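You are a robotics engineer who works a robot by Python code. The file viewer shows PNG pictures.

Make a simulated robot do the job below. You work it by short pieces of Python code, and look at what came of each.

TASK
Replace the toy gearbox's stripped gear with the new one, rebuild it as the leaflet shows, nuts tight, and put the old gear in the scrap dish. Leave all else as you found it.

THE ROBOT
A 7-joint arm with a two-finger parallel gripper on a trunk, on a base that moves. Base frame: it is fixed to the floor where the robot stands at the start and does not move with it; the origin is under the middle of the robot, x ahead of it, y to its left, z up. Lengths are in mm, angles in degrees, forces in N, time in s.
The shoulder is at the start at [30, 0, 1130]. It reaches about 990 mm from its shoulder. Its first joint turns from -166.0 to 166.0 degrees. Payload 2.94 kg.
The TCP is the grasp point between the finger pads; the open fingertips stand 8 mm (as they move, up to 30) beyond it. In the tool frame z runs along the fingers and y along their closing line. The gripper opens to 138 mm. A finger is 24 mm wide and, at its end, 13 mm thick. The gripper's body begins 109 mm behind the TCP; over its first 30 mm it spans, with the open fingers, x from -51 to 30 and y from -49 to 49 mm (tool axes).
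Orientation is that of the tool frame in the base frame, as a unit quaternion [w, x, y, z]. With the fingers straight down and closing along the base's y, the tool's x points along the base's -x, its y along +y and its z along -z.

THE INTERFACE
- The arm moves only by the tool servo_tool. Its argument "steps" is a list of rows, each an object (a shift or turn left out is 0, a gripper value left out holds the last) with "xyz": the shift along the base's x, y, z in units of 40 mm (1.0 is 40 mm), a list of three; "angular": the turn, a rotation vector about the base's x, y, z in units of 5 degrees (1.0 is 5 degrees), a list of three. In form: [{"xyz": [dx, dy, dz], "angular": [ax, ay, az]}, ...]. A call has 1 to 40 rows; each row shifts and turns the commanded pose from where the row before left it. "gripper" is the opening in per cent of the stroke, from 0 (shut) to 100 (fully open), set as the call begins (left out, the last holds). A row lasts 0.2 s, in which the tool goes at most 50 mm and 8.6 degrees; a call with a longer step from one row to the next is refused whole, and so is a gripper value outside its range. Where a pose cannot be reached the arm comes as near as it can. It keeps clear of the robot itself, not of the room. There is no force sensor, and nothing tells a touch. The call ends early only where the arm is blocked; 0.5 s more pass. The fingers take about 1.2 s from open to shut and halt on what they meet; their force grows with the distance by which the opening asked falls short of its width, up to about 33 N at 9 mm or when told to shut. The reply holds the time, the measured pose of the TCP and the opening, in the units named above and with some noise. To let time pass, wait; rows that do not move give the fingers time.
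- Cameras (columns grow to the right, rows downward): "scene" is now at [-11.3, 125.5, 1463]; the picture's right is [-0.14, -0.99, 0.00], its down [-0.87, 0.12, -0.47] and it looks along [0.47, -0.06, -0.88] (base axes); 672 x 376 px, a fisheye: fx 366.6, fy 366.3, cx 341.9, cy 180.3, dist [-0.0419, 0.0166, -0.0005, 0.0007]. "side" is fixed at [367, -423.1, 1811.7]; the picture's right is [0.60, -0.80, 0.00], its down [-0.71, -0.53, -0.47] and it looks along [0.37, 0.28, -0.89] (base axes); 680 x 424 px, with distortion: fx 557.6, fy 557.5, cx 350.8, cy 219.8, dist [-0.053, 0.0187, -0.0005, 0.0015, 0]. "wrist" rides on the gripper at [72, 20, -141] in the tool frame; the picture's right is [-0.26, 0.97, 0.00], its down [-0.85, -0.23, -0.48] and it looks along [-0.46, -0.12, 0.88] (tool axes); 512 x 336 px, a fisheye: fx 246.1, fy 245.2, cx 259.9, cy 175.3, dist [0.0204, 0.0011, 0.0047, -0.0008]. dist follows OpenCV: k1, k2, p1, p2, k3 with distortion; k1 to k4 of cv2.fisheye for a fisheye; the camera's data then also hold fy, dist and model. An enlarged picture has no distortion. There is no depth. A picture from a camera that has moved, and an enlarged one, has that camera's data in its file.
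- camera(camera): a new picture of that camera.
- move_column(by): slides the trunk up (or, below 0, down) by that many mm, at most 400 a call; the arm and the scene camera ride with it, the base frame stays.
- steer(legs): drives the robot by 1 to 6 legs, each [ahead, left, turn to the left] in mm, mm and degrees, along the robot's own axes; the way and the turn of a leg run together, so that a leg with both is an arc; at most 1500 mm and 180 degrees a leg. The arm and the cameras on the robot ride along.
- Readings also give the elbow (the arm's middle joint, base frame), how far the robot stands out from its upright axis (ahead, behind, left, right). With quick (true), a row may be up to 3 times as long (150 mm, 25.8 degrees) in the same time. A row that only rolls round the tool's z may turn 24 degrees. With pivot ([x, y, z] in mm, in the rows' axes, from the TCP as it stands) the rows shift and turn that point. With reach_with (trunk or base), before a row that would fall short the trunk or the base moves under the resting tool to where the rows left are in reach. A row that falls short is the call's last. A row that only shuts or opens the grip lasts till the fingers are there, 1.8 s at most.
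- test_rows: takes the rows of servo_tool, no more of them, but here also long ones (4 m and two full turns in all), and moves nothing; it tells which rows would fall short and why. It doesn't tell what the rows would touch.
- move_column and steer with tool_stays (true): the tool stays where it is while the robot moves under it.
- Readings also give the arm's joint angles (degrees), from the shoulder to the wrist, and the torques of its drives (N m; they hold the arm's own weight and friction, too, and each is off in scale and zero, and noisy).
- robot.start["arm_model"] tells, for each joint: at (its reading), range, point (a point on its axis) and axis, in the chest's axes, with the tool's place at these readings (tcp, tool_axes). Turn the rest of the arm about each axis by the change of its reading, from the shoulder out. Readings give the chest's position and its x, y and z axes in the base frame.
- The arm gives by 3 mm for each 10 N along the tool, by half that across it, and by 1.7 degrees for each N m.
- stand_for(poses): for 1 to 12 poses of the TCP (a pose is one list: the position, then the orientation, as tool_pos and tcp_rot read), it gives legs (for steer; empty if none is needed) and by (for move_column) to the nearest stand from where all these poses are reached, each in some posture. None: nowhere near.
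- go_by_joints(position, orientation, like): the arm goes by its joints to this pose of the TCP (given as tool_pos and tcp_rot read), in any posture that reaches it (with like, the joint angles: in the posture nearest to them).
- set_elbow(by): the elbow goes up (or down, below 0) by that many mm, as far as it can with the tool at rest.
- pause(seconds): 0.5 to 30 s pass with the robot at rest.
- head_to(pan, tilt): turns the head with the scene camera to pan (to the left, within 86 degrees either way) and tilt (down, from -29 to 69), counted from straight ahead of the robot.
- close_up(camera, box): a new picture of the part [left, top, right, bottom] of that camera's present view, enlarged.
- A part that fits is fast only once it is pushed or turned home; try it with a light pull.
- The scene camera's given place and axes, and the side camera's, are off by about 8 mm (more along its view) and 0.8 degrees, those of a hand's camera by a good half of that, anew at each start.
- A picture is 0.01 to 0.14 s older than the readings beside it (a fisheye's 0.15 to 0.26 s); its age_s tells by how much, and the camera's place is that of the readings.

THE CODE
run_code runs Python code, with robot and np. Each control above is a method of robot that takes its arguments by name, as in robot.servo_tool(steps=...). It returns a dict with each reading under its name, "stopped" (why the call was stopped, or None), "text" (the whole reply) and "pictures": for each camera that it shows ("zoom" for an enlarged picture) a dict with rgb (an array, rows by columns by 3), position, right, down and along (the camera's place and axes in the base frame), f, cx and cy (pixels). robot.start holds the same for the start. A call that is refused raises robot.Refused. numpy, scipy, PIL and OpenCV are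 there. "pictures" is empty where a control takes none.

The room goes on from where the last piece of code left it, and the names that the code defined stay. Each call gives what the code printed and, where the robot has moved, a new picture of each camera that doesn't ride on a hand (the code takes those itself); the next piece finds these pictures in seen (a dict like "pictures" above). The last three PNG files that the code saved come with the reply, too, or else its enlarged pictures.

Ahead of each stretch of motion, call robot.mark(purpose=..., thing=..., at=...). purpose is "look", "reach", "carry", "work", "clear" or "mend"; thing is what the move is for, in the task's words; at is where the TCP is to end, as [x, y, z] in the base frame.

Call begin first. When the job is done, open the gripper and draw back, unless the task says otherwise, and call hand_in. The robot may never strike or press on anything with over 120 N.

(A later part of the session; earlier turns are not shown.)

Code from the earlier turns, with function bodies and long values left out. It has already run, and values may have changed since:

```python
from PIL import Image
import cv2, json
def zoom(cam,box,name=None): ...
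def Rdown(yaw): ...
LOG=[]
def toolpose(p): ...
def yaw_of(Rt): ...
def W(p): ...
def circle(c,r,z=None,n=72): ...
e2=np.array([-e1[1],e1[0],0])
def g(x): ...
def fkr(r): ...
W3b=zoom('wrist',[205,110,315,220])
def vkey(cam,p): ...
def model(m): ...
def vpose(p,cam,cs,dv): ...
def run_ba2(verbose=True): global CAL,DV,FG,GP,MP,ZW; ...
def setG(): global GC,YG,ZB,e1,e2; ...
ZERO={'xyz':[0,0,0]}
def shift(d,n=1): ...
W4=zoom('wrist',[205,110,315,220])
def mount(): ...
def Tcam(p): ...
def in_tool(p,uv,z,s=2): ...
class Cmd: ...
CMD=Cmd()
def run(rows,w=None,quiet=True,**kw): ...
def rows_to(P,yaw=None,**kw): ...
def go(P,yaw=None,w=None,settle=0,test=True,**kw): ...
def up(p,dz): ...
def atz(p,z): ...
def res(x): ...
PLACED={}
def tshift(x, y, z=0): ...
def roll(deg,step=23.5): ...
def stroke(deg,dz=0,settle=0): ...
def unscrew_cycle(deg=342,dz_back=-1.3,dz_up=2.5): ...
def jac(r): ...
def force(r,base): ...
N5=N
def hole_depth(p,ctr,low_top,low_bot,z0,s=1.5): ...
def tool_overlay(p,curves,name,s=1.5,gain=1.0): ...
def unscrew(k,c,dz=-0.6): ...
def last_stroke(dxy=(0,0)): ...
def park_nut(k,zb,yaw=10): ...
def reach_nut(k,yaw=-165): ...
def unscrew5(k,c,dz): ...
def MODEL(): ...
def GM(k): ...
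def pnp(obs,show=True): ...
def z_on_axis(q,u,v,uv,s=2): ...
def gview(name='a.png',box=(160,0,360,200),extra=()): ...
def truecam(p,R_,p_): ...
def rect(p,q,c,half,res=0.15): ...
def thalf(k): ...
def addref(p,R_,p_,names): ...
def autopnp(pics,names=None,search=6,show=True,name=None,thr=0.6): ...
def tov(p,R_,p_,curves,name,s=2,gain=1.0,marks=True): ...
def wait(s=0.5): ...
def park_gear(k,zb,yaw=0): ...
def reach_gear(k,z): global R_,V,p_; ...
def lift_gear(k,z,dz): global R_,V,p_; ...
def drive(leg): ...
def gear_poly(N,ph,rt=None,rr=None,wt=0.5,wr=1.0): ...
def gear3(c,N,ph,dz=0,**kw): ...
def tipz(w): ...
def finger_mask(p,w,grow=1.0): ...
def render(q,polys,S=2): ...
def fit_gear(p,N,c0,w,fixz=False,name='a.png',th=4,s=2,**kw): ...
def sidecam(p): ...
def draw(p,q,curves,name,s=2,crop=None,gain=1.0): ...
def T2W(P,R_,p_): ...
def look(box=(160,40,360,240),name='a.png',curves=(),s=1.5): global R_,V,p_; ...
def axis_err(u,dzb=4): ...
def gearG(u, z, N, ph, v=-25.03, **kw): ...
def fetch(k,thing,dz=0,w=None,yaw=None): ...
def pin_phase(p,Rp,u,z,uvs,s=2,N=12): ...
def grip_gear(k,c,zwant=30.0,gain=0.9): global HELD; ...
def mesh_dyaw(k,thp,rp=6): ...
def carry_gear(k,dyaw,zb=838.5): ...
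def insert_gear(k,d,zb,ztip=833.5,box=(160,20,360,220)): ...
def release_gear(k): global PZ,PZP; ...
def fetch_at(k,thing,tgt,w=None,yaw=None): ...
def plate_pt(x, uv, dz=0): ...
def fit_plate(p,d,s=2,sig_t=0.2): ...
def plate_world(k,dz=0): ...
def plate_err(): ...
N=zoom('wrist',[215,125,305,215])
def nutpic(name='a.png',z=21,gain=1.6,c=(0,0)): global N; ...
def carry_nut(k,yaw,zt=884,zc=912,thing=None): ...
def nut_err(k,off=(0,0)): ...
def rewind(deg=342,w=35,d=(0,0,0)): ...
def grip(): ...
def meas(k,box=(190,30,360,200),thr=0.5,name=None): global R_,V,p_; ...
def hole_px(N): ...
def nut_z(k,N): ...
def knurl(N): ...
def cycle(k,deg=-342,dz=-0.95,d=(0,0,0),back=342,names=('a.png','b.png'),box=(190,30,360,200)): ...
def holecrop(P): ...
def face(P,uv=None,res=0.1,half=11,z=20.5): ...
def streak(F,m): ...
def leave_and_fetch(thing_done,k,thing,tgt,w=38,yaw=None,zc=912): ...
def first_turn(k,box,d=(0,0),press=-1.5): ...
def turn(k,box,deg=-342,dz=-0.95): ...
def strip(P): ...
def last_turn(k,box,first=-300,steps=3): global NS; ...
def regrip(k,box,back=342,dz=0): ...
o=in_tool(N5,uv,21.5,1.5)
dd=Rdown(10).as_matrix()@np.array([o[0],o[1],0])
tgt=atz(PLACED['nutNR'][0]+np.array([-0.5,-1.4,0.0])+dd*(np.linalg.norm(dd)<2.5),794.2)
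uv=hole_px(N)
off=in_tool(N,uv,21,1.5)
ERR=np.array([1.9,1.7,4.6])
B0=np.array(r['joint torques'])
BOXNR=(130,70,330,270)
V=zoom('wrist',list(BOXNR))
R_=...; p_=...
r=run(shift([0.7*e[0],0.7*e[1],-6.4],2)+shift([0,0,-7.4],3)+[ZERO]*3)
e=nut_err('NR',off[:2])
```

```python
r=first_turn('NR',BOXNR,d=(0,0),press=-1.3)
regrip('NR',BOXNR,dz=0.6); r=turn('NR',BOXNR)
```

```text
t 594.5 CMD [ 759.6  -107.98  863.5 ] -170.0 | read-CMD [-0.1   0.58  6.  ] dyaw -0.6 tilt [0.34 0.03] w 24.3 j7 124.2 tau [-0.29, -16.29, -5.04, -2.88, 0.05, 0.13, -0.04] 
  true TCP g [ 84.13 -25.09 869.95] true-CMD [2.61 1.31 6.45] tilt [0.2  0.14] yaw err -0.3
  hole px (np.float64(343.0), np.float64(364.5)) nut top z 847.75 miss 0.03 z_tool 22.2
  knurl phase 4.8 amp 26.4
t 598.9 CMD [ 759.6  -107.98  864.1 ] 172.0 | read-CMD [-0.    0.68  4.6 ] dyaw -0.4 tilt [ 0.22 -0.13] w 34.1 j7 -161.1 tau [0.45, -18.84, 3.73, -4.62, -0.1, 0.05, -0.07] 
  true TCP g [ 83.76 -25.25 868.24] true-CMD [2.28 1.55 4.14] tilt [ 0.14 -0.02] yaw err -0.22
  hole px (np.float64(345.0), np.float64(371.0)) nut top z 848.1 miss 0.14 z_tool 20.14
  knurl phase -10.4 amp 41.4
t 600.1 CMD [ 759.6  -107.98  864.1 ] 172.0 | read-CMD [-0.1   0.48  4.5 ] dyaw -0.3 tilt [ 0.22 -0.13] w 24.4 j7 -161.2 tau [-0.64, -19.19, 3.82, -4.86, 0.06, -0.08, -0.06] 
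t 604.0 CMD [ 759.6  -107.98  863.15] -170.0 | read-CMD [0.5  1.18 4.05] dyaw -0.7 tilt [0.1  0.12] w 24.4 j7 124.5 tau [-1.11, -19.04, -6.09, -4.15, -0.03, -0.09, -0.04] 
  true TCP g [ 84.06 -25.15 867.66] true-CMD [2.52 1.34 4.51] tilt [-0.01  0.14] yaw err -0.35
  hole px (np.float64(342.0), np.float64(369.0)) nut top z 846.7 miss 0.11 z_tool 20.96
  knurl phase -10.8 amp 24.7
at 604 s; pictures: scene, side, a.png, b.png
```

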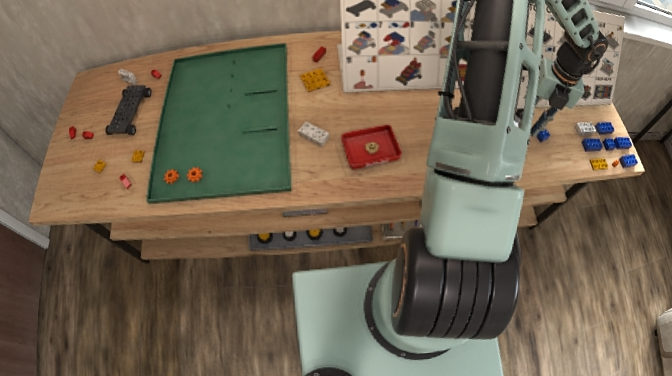

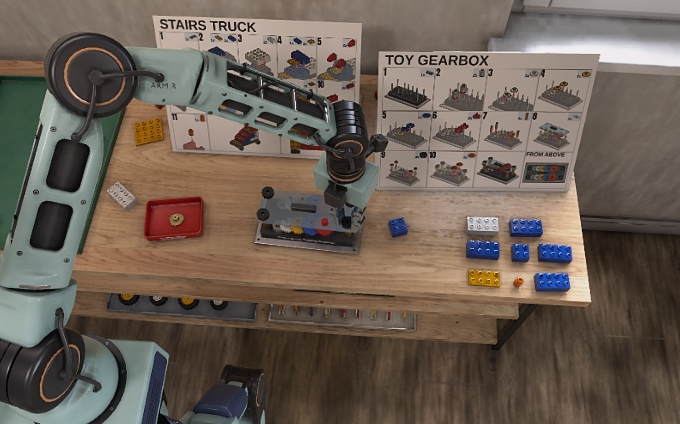

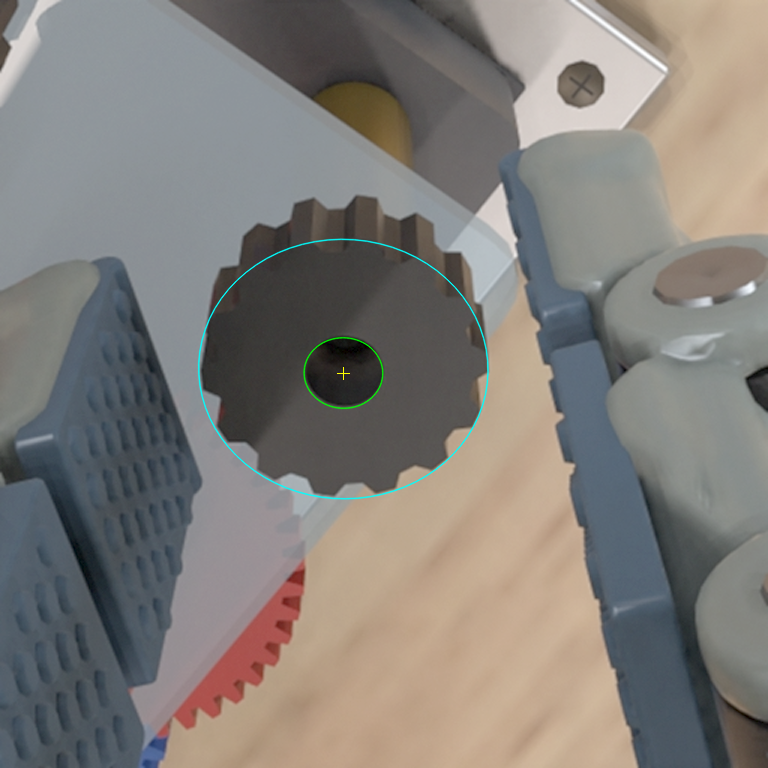

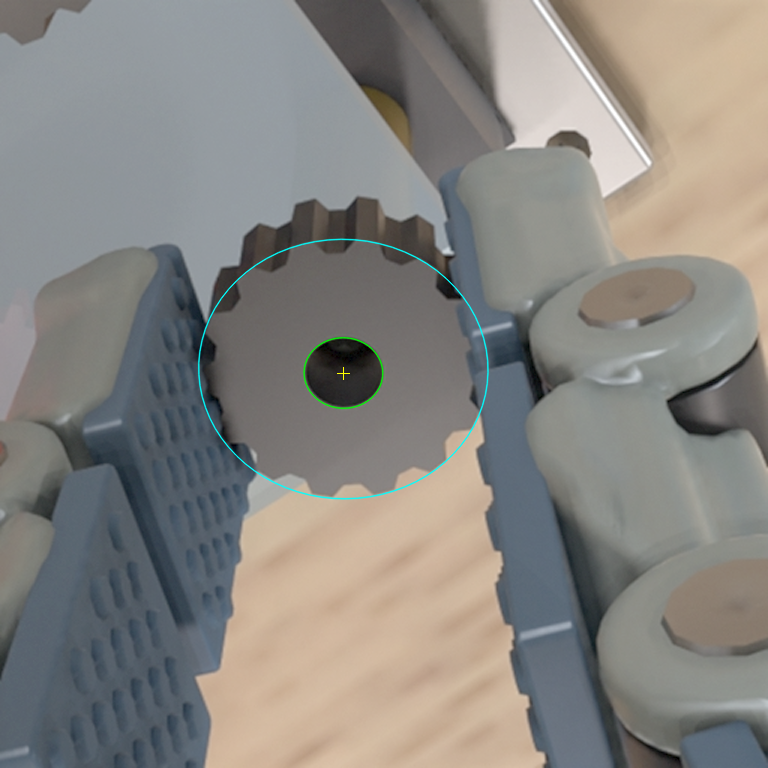

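```python
for i in range(2):
    regrip('NR',BOXNR); r=turn('NR',BOXNR)
regrip('NR',BOXNR); last_turn('NR',BOXNR,first=-314,steps=2)
```

```text
t 608.4 CMD [ 759.6  -107.98  863.15] 172.0 | read-CMD [-1.2   2.08  6.15] dyaw -0.3 tilt [0.01 0.11] w 34.3 j7 -161.5 tau [-0.01, -19.05, 3.31, -5.17, 0.05, -0.03, -0.01] 
  true TCP g [ 83.78 -25.69 867.98] true-CMD [1.91 1.3  4.83] tilt [-0.23  0.09] yaw err -0.06
  hole px (np.float64(338.0), np.float64(366.0)) nut top z 847.65 miss 0.07 z_tool 20.33
  knurl phase -3.4 amp 44.7
t 609.6 CMD [ 760.04 -107.95  863.15] 172.0 | read-CMD [-1.64  1.85  5.95] dyaw -0.4 tilt [0.01 0.11] w 24.5 j7 -161.5 tau [-0.48, -18.34, 3.61, -4.88, -0.09, 0.13, 0.06] 
t 613.5 CMD [ 760.04 -107.95  862.2 ] -170.0 | read-CMD [-1.44  1.55  4.7 ] dyaw -0.8 tilt [-0.11 -0.01] w 24.5 j7 124.5 tau [-1.77, -19.11, -5.67, -6.03, 0.63, -0.34, -0.01] 
  true TCP g [ 83.77 -25.72 867.07] true-CMD [1.45 1.27 4.87] tilt [-0.1   0.04] yaw err -0.51
  hole px (np.float64(340.5), np.float64(360.5)) nut top z 845.75 miss 0.09 z_tool 21.32
  knurl phase -3.6 amp 27.8
t 617.9 CMD [ 760.04 -107.95  862.2 ] 172.0 | read-CMD [0.06 1.45 4.2 ] dyaw -0.1 tilt [ 0.2  -0.36] w 34.3 j7 -161.2 tau [-0.15, -19.52, 3.22, -4.62, 0.07, -0.06, 0.02] 
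  true TCP g [ 83.97 -24.76 866.42] true-CMD [2.37 1.59 4.22] tilt [ 0.02 -0.18] yaw err 0.09
  hole px (np.float64(346.5), np.float64(378.0)) nut top z 846.75 miss 0.06 z_tool 19.67
  knurl phase 3.9 amp 34.4
t 619.1 CMD [ 760.04 -107.95  862.2 ] 172.0 | read-CMD [-0.04  1.15  4.1 ] dyaw -0.3 tilt [ 0.09 -0.35] w 24.6 j7 -161.1 tau [-0.4, -18.91, 3.91, -5.07, 0.12, 0.0, -0.08] 
t 623.0 CMD [ 760.04 -107.95  861.25] -170.0 | read-CMD [-0.14  1.85  4.45] dyaw -0.5 tilt [0.1  0.12] w 24.6 j7 123.6 tau [-0.61, -18.91, -6.05, -5.18, 0.2, -0.08, -0.08] 
  true TCP g [ 84.11 -24.96 865.76] true-CMD [2.27 1.37 4.51] tilt [-0.02  0.2 ] yaw err -0.36
  hole px (np.float64(342.5), np.float64(371.0)) nut top z 844.85 miss 0.17 z_tool 20.91
  knurl phase 2.6 amp 22.1
t 627.4 CMD [ 760.04 -107.95  861.25] 172.0 | read-CMD [-0.24  2.05  4.05] dyaw -0.1 tilt [ 0.21 -0.24] w 33.8 j7 -161.1 tau [-0.16, -19.11, 3.58, -4.73, 0.08, -0.03, -0.03] 
  true TCP g [ 84.06 -24.82 865.56] true-CMD [2.37 1.47 4.31] tilt [ 0.11 -0.23] yaw err -0.15
  hole px (np.float64(345.0), np.float64(378.5)) nut top z 845.85 miss 0.04 z_tool 19.71
  knurl phase 9.9 amp 45.9
t 628.6 CMD [ 760.04 -107.95  861.25] 172.0 | read-CMD [-0.34  1.85  3.95] dyaw -0.1 tilt [ 0.21 -0.24] w 24.3 j7 -161.1 tau [-0.65, -18.76, 3.66, -5.31, 0.14, -0.08, -0.04] 
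t 632.1 CMD [ 760.04 -107.95  860.75] -142.0 | read-CMD [-0.44  1.95  4.45] dyaw -0.2 tilt [0.22 0.07] w 24.3 j7 98.3 tau [-0.02, -18.83, -5.43, -3.88, 0.22, -0.05, 0.14] 
  knurl phase 6.0 amp 28.8
t 632.8 CMD [ 760.04 -107.95  860.75] -156.0 | read-CMD [-0.34  1.95  4.45] dyaw -0.2 tilt [0.11 0.02] w 24.3 j7 110.8 tau [-0.7, -18.24, -5.38, -4.35, 0.25, 0.11, 0.1] 
  knurl phase -6.9 amp 24.9
t 633.5 CMD [ 760.04 -107.95  860.75] -170.0 | read-CMD [0.06 1.35 4.55] dyaw -0.1 tilt [0.09 0.24] w 24.3 j7 122.9 tau [-0.16, -16.87, -5.86, -3.47, 0.1, 0.24, 0.22] 
  knurl phase 5.2 amp 22.3
  true TCP g [ 83.38 -24.79 866.29] true-CMD [2.05 2.07 5.54] tilt [0.2  0.02] yaw err -0.09
  hole px (np.float64(344.0), np.float64(378.5)) nut top z 847.25 miss 0.63 z_tool 19.04
at 634 s; pictures: scene, side, b.png, a.png, c.png
```

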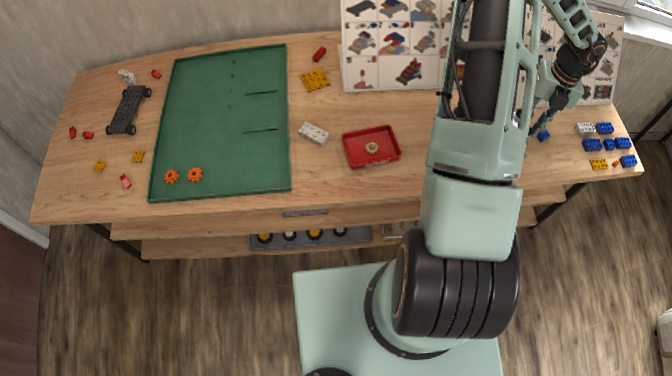

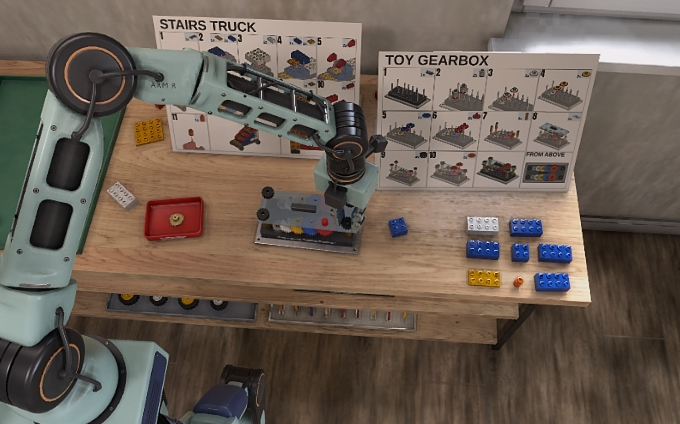

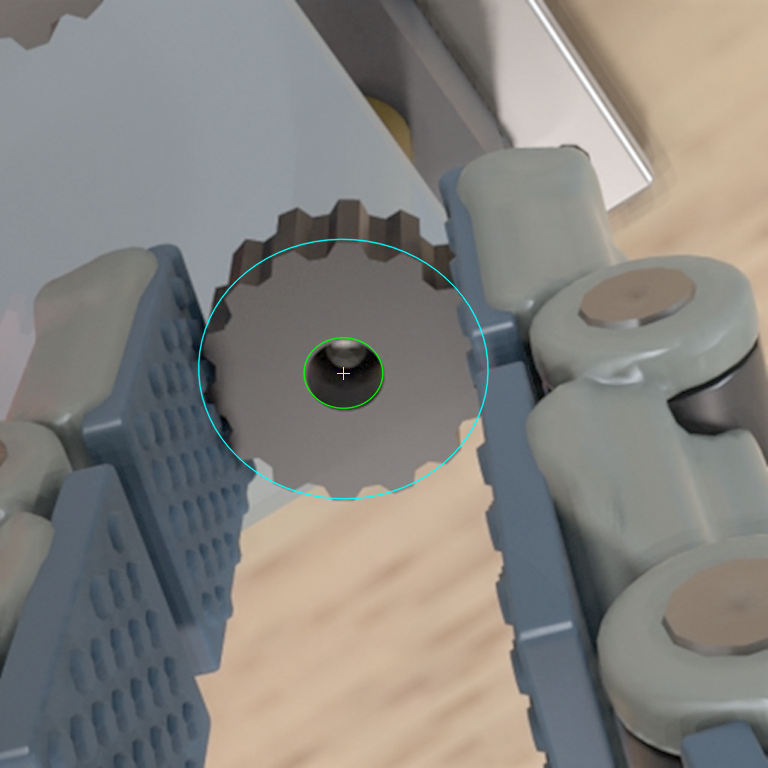

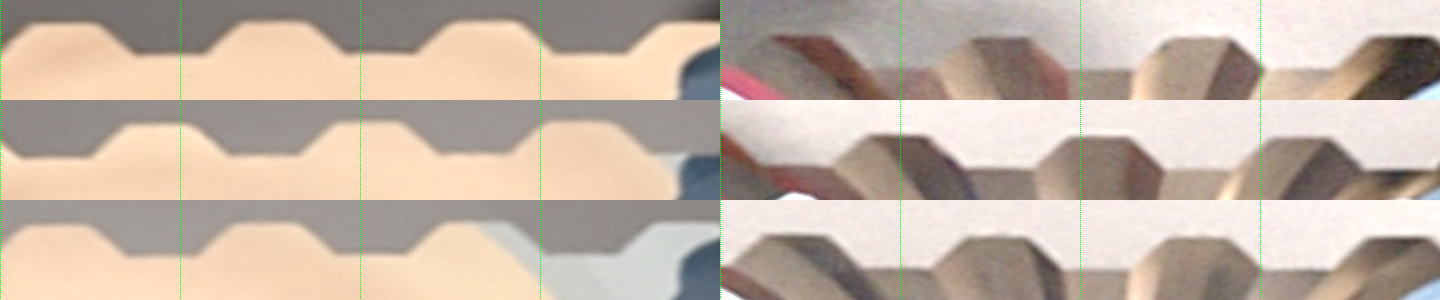

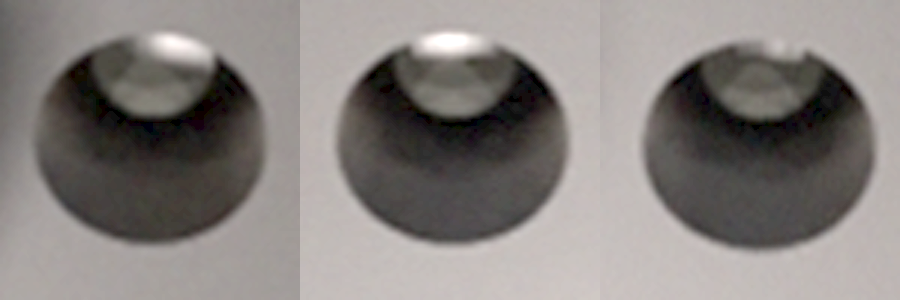

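```python
def leave_and_fetch2(thing_done,thing,tgt,yaw,w0,w,zc=912,dz0=20):
    robot.mark(purpose='clear',thing=thing_done,at=list(map(float,up(CMD.p,dz0))))
    run([ZERO]*2+shift([0,0,6],1)+shift([0,0,dz0-6],1),w=w0)
    robot.mark(purpose='reach',thing=thing,at=list(map(float,tgt)))
    return go([atz(CMD.p,zc),atz(tgt,868),tgt],yaw=yaw,w=w,rad=[24,50],vmax=48,v1=2,acc=8,v0=12,turn=(0.01,0.9),settle=3)
tgt=np.array([293.8,594.6,794.0])
r=leave_and_fetch2('near right nut','far sprocket',tgt,20,35,46)
def sprpic(name='a.png',z=21,c=(0,0),gain=1.0):
    global SP
    SP=zoom('wrist',[205,110,315,220]); c=np.array([c[0],c[1],z])
    tool_overlay(SP,[circle(c,6.2),circle(c,10),c,circle(c,17.5,z+3)],name,s=2,gain=gain)
sprpic(z=22.7)
S=zoom('side',[250,170,370,270],'b.png')
```

```text
t 634.9 CMD [ 760.04 -107.95  880.75] -170.0 | read-CMD [1.06 3.85 4.25] dyaw -0.8 tilt [0.23 0.02] w 35.3 j7 124.6 tau [-0.33, -17.27, -6.02, -5.09, 0.01, 0.11, -0.01] 
t 641.8 CMD [293.8 594.6 794. ] 20.0 | read-CMD [-0.5  1.5  3.2] dyaw -0.5 tilt [-0.13  0.09] w 45.9 j7 62.9 tau [-0.49, -23.15, -0.72, -5.41, 0.03, -0.06, -0.05]
at 642 s; pictures: scene, side, a.png, b.png
```

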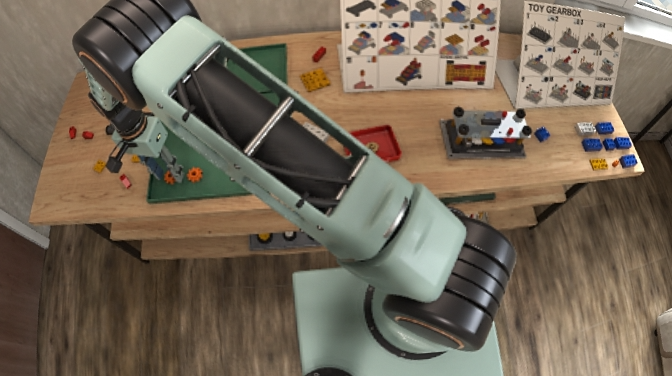

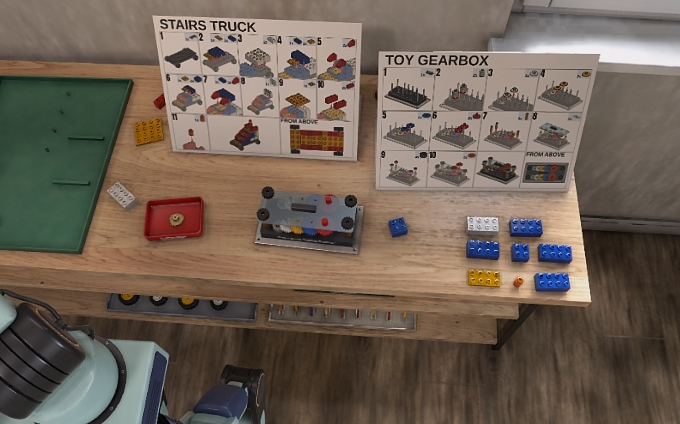

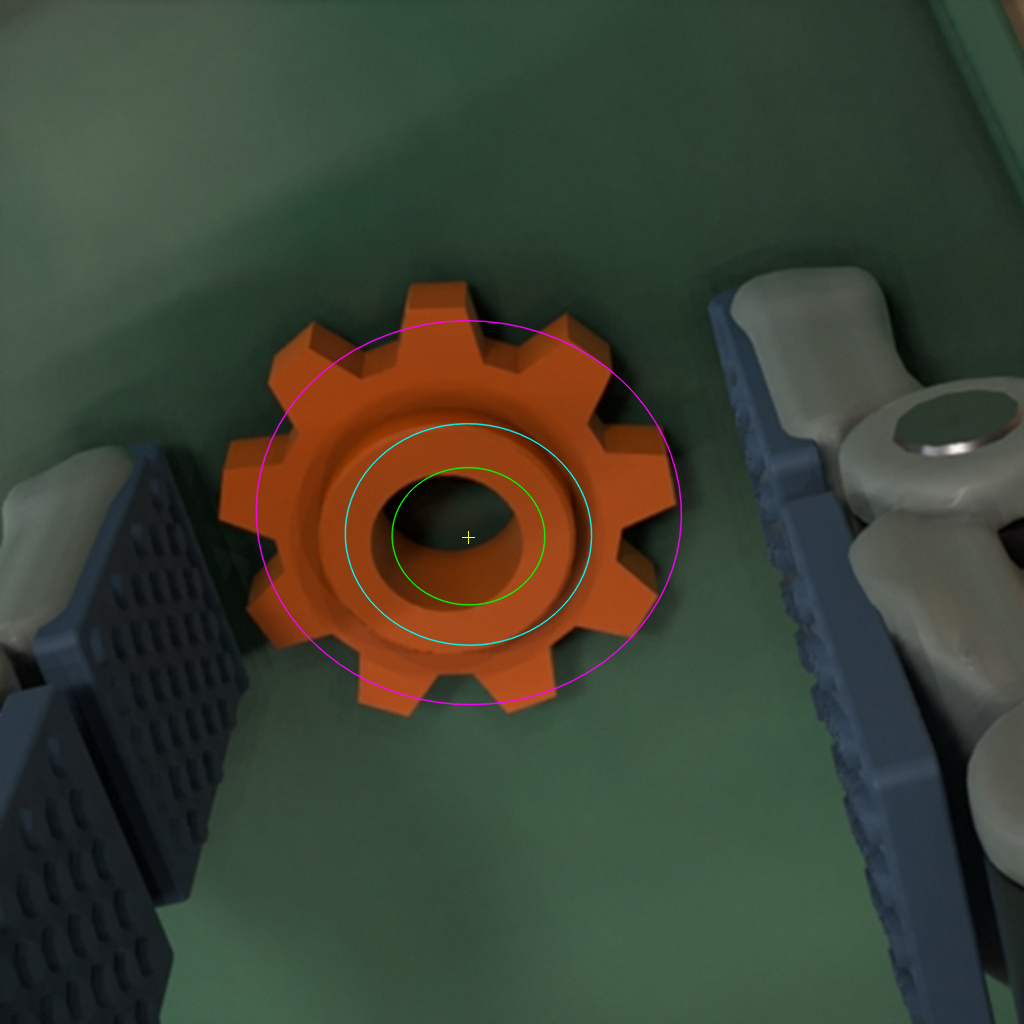

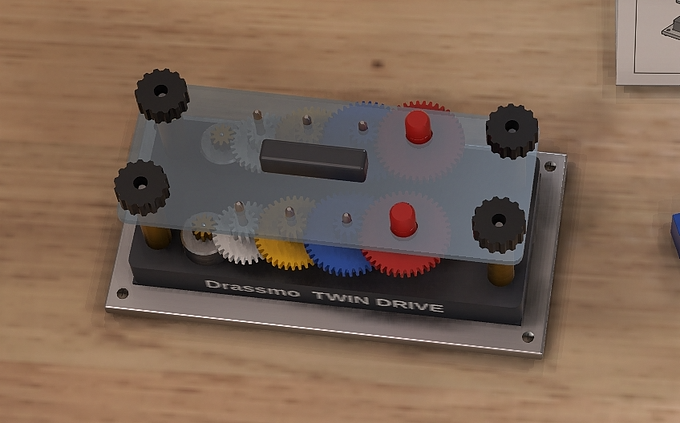

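```python
o=in_tool(SP,(447,543),22.9); print(o)
r=run(shift(tshift(0.85*o[0],0.85*o[1],-2.0),2)+[ZERO]*1)
r=run([ZERO]*4,w=25)
sprpic(z=21)
```

```text
[-0.17 -1.83 22.9 ]
t 642.6 CMD [294.47 593.19 792.  ] 20.0 | read-CMD [-0.17  1.31  4.5 ] dyaw -0.5 tilt [-0.13  0.09] w 45.9 j7 62.7 tau [-0.02, -23.05, -0.63, -5.43, -0.02, -0.05, -0.09] 
t 644.0 CMD [294.47 593.19 792.  ] 20.0 | read-CMD [-0.17  1.41  4.6 ] dyaw -0.5 tilt [-0.13  0.09] w 34.6 j7 62.7 tau [-0.4, -22.96, -0.49, -5.45, 0.0, 0.06, -0.04]
at 644 s; pictures: scene, side, a.png
```

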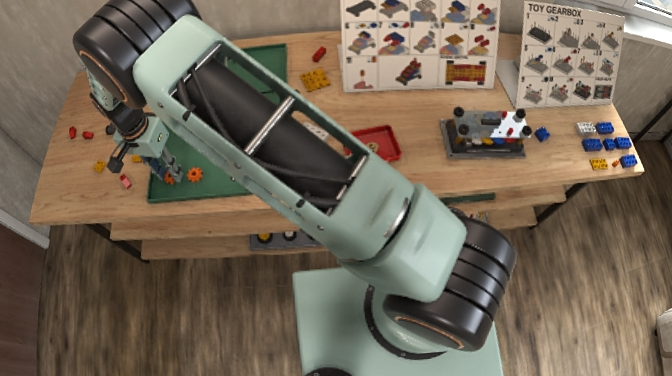

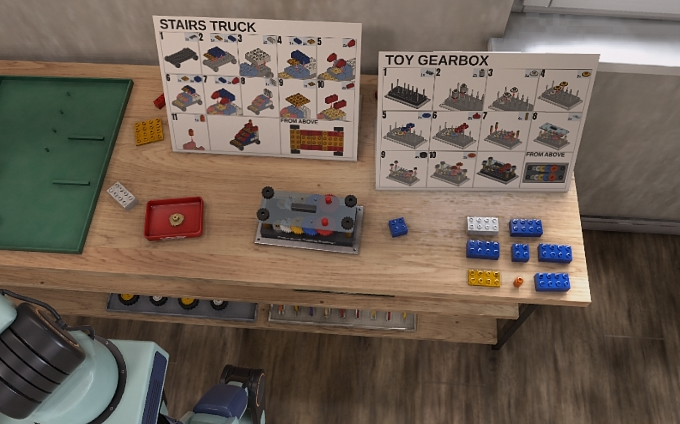

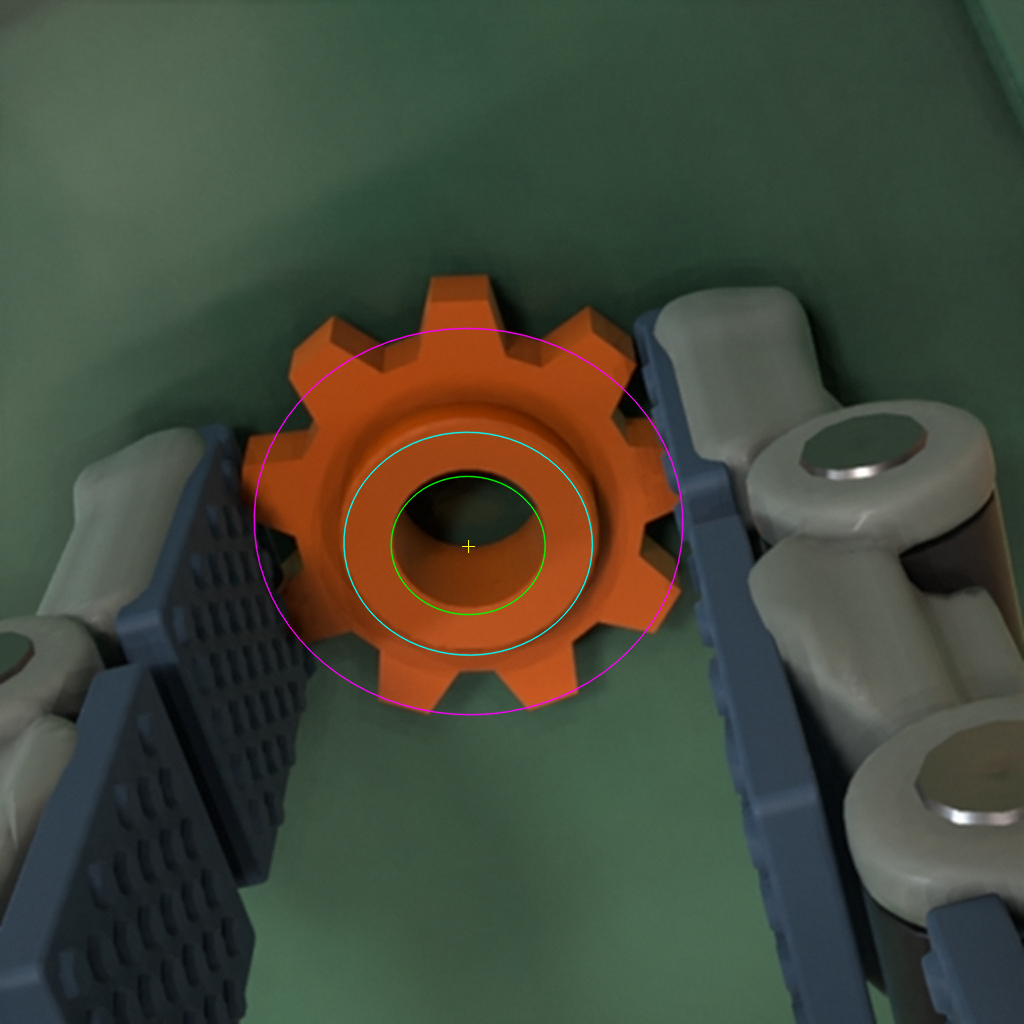

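```python
def carry_spr(k,thing,yaw,zt=883.5,zc=912):
    tgt=atz(GM(k),zt)-ERR
    robot.mark(purpose='carry',thing=thing,at=list(map(float,atz(tgt,861))))
    return go([atz(CMD.p,872),atz(tgt,zc),tgt],yaw=yaw,rad=[45,24],vmax=48,v1=3,acc=8,v0=8,turn=(0.05,0.92),settle=3)
ERR=np.array([1.9,1.6,4.5])
r=carry_spr('sprF','far sprocket',-14.7)
B0=np.array(r['joint torques'])
BOXS=(160,20,380,240)
V=zoom('wrist',list(BOXS)); 
try: R_,p_=autopnp([V],thr=0.5)
except Exception as ex: print(ex); R_,p_=toolpose(V)
tov(V,R_,p_,[circle(GM('sprN'),5,842.3),circle(GM('sprF'),5,842.3),circle(GM('nutNL'),3.4),circle(GM('nutNR'),3.4)],'b.png',s=2)
sprpic(z=21.8)
```

```text
t 649.5 CMD [780.89 -44.12 879.  ] -14.7 | read-CMD [0.91 1.42 3.5 ] dyaw -0.4 tilt [0.14 0.21] w 34.6 j7 -3.0 tau [-0.34, -19.43, -2.17, -5.57, -0.01, 0.12, -0.04] 
used ['knot', 'motF', 'motN', 'pinF1', 'pinF2', 'pinF3', 'pinN1', 'pinN2', 'pinN3', 'studFL']
PnP TCP g [ 39.22  25.81 883.12] yaw-YG -45.11 tilt [0.01 0.1 ] | true-CMD [2.62 1.9  4.12] cam err [ 1.75  1.35 -0.98  0.01  0.05  0.23] maxres px 0.51
at 650 s; pictures: scene, side, b.png, a.png
```

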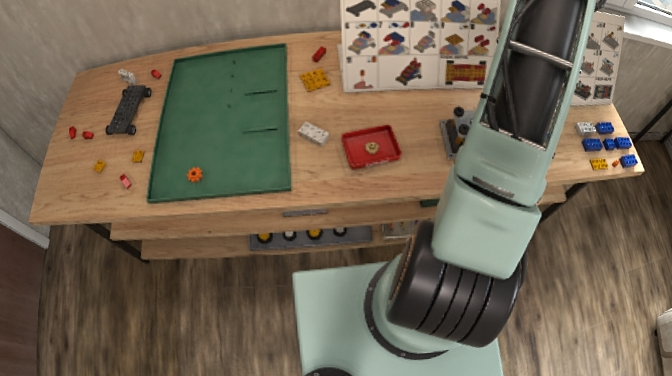

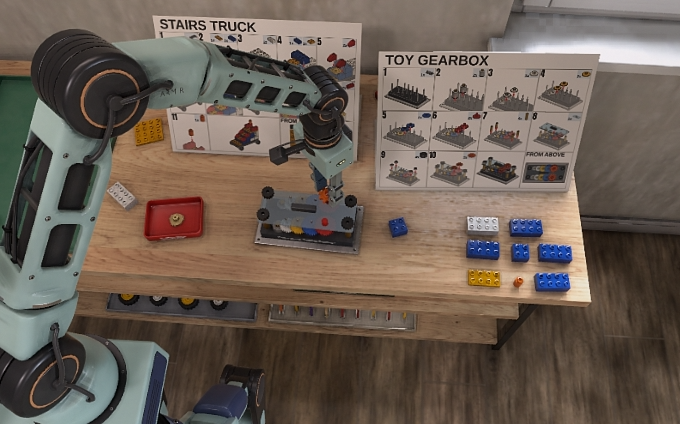

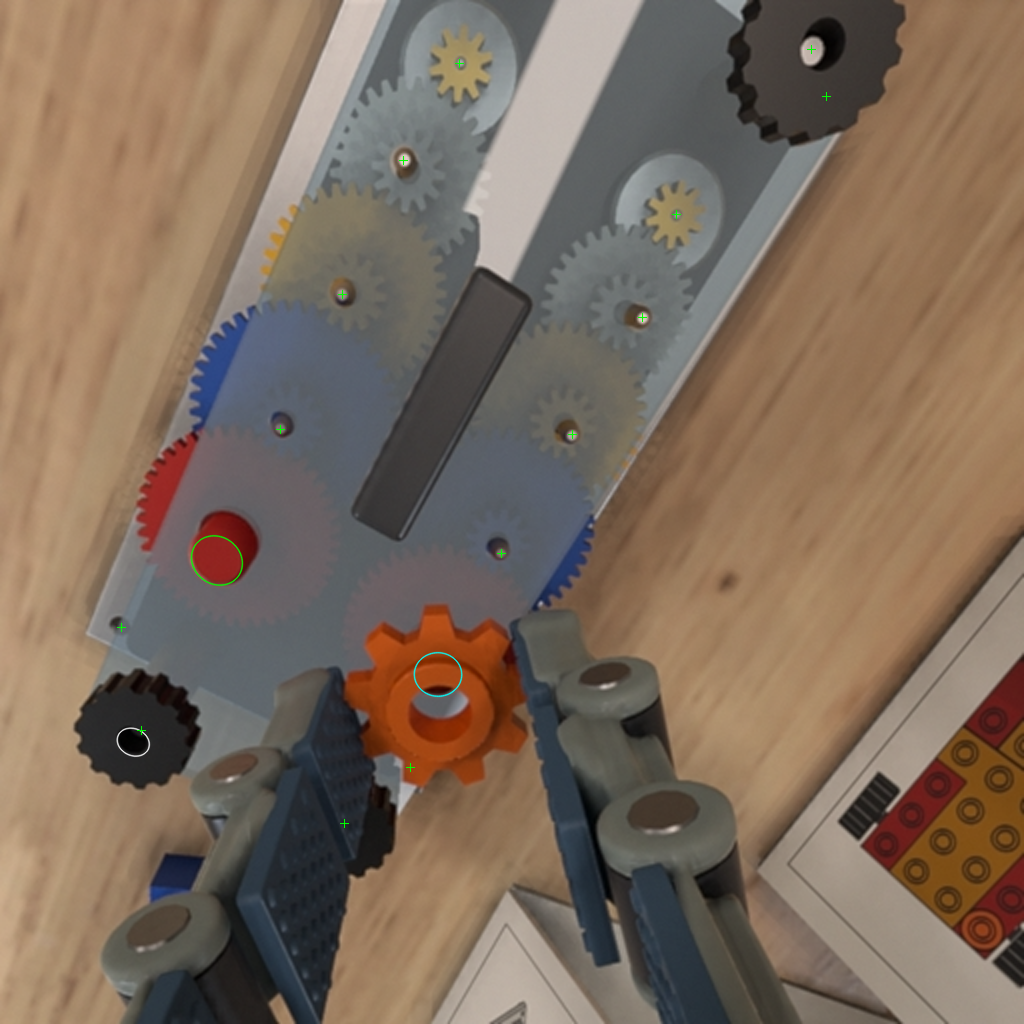

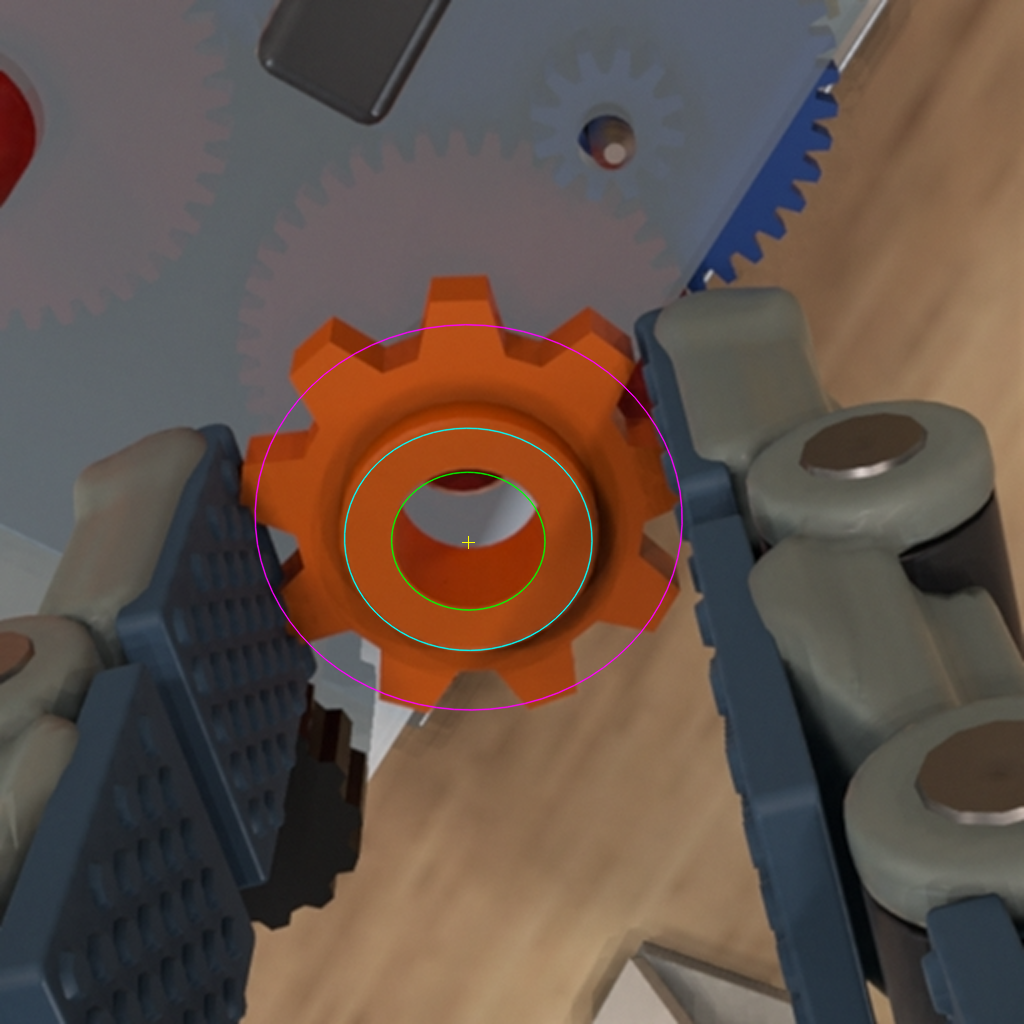

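```python
addref(V,R_,p_,['knot','motF','motN','pinF1','pinF2','pinF3','pinN1','pinN2','pinN3','studFL'])
dd=-0.6*e2
r=run(shift([dd[0],dd[1],-5.5],2)+shift([0,0,-7.5],3)+[ZERO]*3)
print(force(r,B0).round(1)); meas('sprF',BOXS); sprpic(z=21.8)
```

```text
t 651.2 CMD [780.37 -44.42 866.  ] -14.7 | read-CMD [-0.17  1.62  4.3 ] dyaw -0.4 tilt [0.14 0.21] w 34.6 j7 -3.4 tau [-0.67, -19.85, -2.04, -5.67, 0.03, 0.1, -0.05] 
[ 0.1  0.4  0.6 -0.  -0.   0. ]
  true TCP g [ 39.1   24.48 869.69] true-CMD [1.94 1.64 3.69] tilt [0.11 0.14] yaw err -0.05
at 651 s; pictures: scene, side, a.png
```

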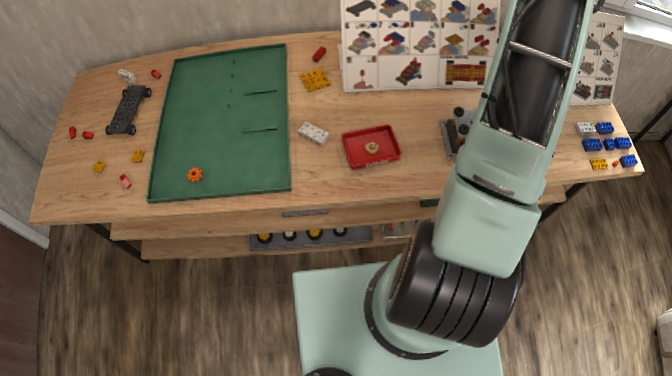

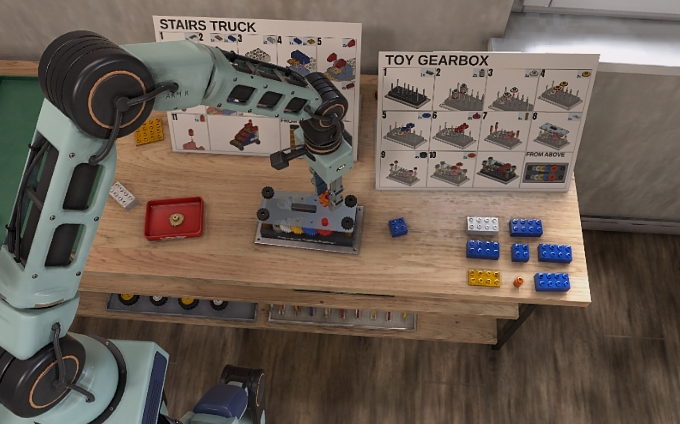

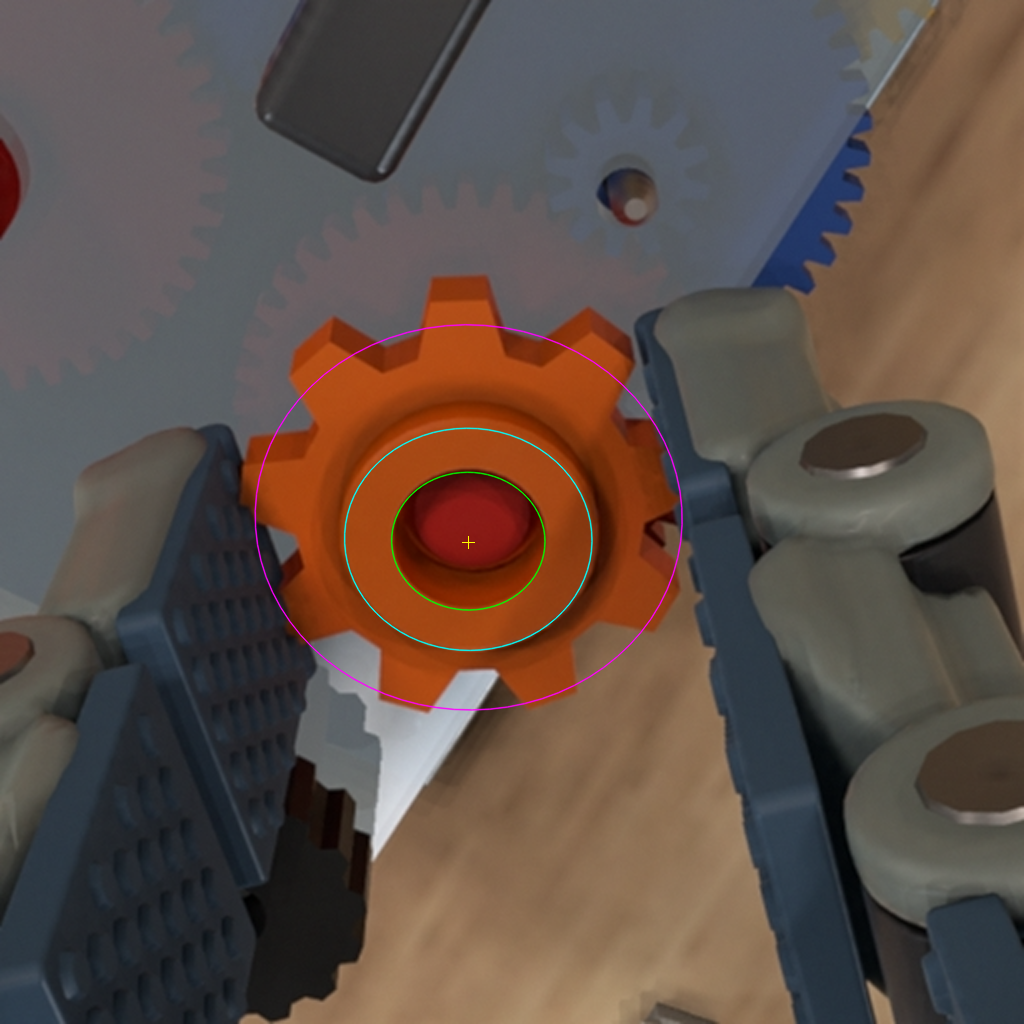

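```python
robot.mark(purpose='work',thing='far sprocket',at=list(map(float,up(CMD.p,-7))))
dd=0.25*e2
r=run(shift([dd[0],dd[1],-7.0],4)+[ZERO]*3)
print(force(r,B0).round(1)); meas('sprF',BOXS); sprpic(z=21.8)
L=[]
for nm in ['W3','W3b','W3c','W3d','W4','W5','W6','W6a','W6b','W6c','W7','W8','W8b','W9','W10','W11','W11b']:
    P=globals()[nm]; Rt,pt=toolpose(P); print(nm,round(P['f']),'yaw',round(yaw_of(Rt),1),g(pt).round(1))
print(SP['f'])
```

```text
t 652.7 CMD [780.59 -44.3  859.  ] -14.7 | read-CMD [0.31 1.3  6.5 ] dyaw -0.4 tilt [0.14 0.21] w 34.6 j7 -3.5 tau [-0.35, -17.73, -1.7, -5.15, 0.16, -0.27, -0.03] 
[ 1.5  0.1 -4.2  0.  -0.  -0. ]
  true TCP g [ 39.12  25.35 865.38] true-CMD [2.48 1.92 6.38] tilt [0.13 0.1 ] yaw err -0.06
W3 1101 yaw 75.1 [ 40.9 -26.4 867.7]
W3b 1101 yaw 75.1 [ 41.  -26.5 868.2]
W3c 772 yaw 75.1 [ 41.  -26.5 868.2]
W3d 690 yaw 75.1 [ 41.  -26.5 868.2]
W4 1101 yaw 75.0 [ 39.3 -24.8 865.4]
W5 1101 yaw 75.1 [ 38.4 -25.4 890.4]
W6 246 yaw 74.9 [-694.5  -73.4  811.6]
W6a 615 yaw 74.9 [-694.5  -73.4  811.6]
W6b 1314 yaw 74.9 [-694.5  -73.4  811.6]
W6c 351 yaw 74.9 [-694.5  -73.4  811.6]
W7 1101 yaw 74.9 [-693.7  -72.2  794.6]
W8 846 yaw 120.1 [ 40.8  25.1 865.2]
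W8b 515 yaw 120.1 [ 40.8  25.1 865.2]
W9 1101 yaw 120.0 [ 41.8  25.1 888.6]
W10 1101 yaw 20.1 [-755.7  -77.3  794.9]
W11 846 yaw -150.1 [ 85.2 -24.9 866.9]
W11b 457 yaw -150.1 [ 85.2 -24.9 866.9]
1101.1
at 653 s; pictures: scene, side, a.png
```

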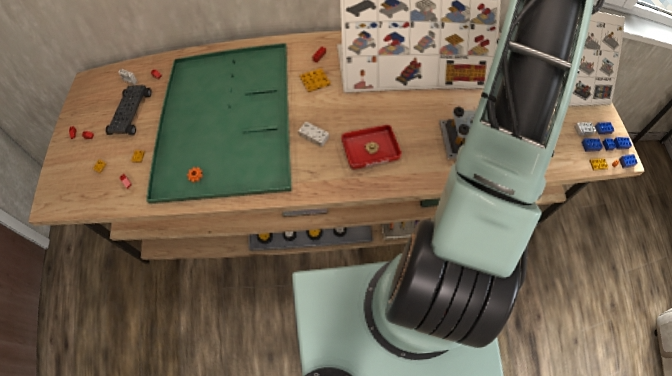

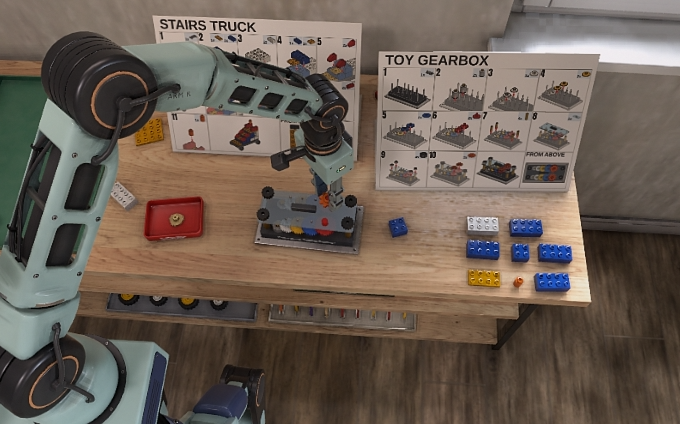

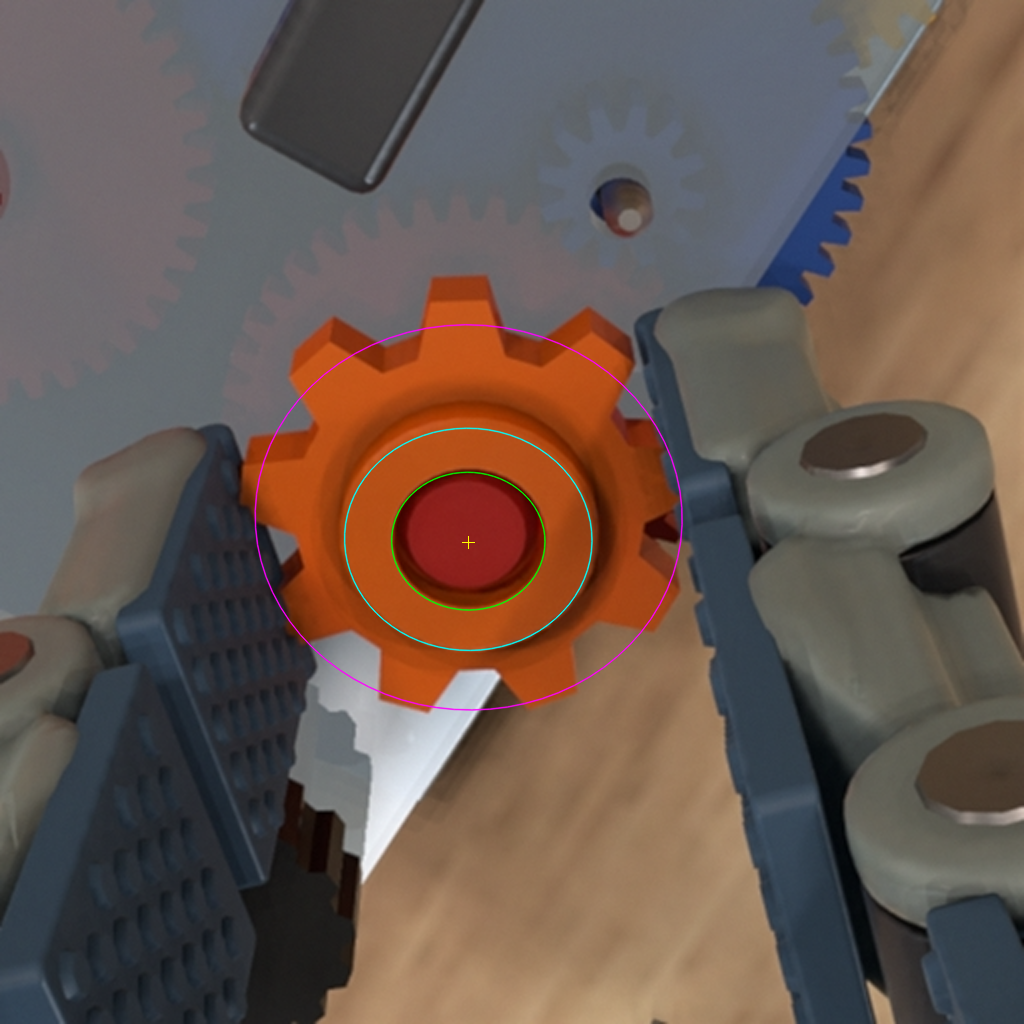

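```python
def borecrop(P,c,s=2):
    im=cv2.resize(np.ascontiguousarray(P['rgb']).astype(np.uint8),None,fx=s,fy=s,interpolation=cv2.INTER_CUBIC)
    return cv2.resize(cv2.getRectSubPix(im,(240,240),(float(c[0]),float(c[1]))),None,fx=2,fy=2,interpolation=cv2.INTER_CUBIC)
Image.fromarray(np.hstack([borecrop(SP,(469,540)),borecrop(W4,(469,540)),borecrop(W3b,(469,540))])).save('a.png')
for r_ in LOG[:14]: print(r_['time_s'],g(np.array(r_['tool_pos'])).round(1),r_['gripper_width'],r_['joint torques'])
```

```text
2.1 [  -8.9 -100.4 1029.6] 138.0 [0.0, -12.75, 0.29, -6.25, 0.05, -0.05, -0.09]
4.3 [ 51.9 -19.5 895.1] 45.8 [-0.33, -19.02, 1.63, -5.0, 0.08, -0.04, -0.02]
5.5 [ 39.6 -26.1 868.5] 45.8 [0.05, -18.53, 2.01, -4.89, -0.07, 0.0, -0.05]
6.0 [ 39.7 -26.1 868.9] 45.8 [-0.4, -18.71, 1.91, -5.13, 0.06, 0.05, -0.04]
6.7 [ 39.4 -24.7 865.3] 45.8 [0.27, -18.82, 1.62, -4.87, 0.05, 0.01, -0.06]
7.4 [ 39.4 -24.6 865.3] 34.6 [-0.27, -18.83, 1.81, -5.14, -0.01, 0.04, -0.05]
8.8 [ 38.4 -26.2 890.8] 34.6 [0.18, -18.8, 2.16, -5.38, 0.1, 0.16, -0.11]
13.3 [-697.8  -73.   810.3] 34.6 [-0.21, -20.5, 2.12, -4.8, 0.04, 0.04, -0.08]
14.2 [-695.2  -73.7  795.7] 34.6 [0.21, -16.77, 1.86, -4.21, -0.03, -0.25, -0.13]
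14.9 [-695.1  -73.4  794.5] 45.9 [0.22, -20.47, 2.17, -4.42, -0.02, -0.06, -0.09]
19.9 [ 41.3  24.3 865. ] 45.9 [-0.02, -19.89, 2.59, -4.86, -0.1, -0.06, 0.02]
20.8 [ 41.3  24.3 865.1] 34.9 [0.06, -19.73, 3.48, -5.29, 0.03, -0.01, -0.08]
22.2 [ 40.7  25.2 888.4] 34.9 [-0.16, -19.14, 3.4, -5.7, 0.05, 0.14, -0.06]
27.2 [-757.9  -78.4  795.9] 34.9 [-0.31, -22.1, 0.84, -5.89, 0.0, 0.0, -0.08]
at 653 s; pictures: a.png
```

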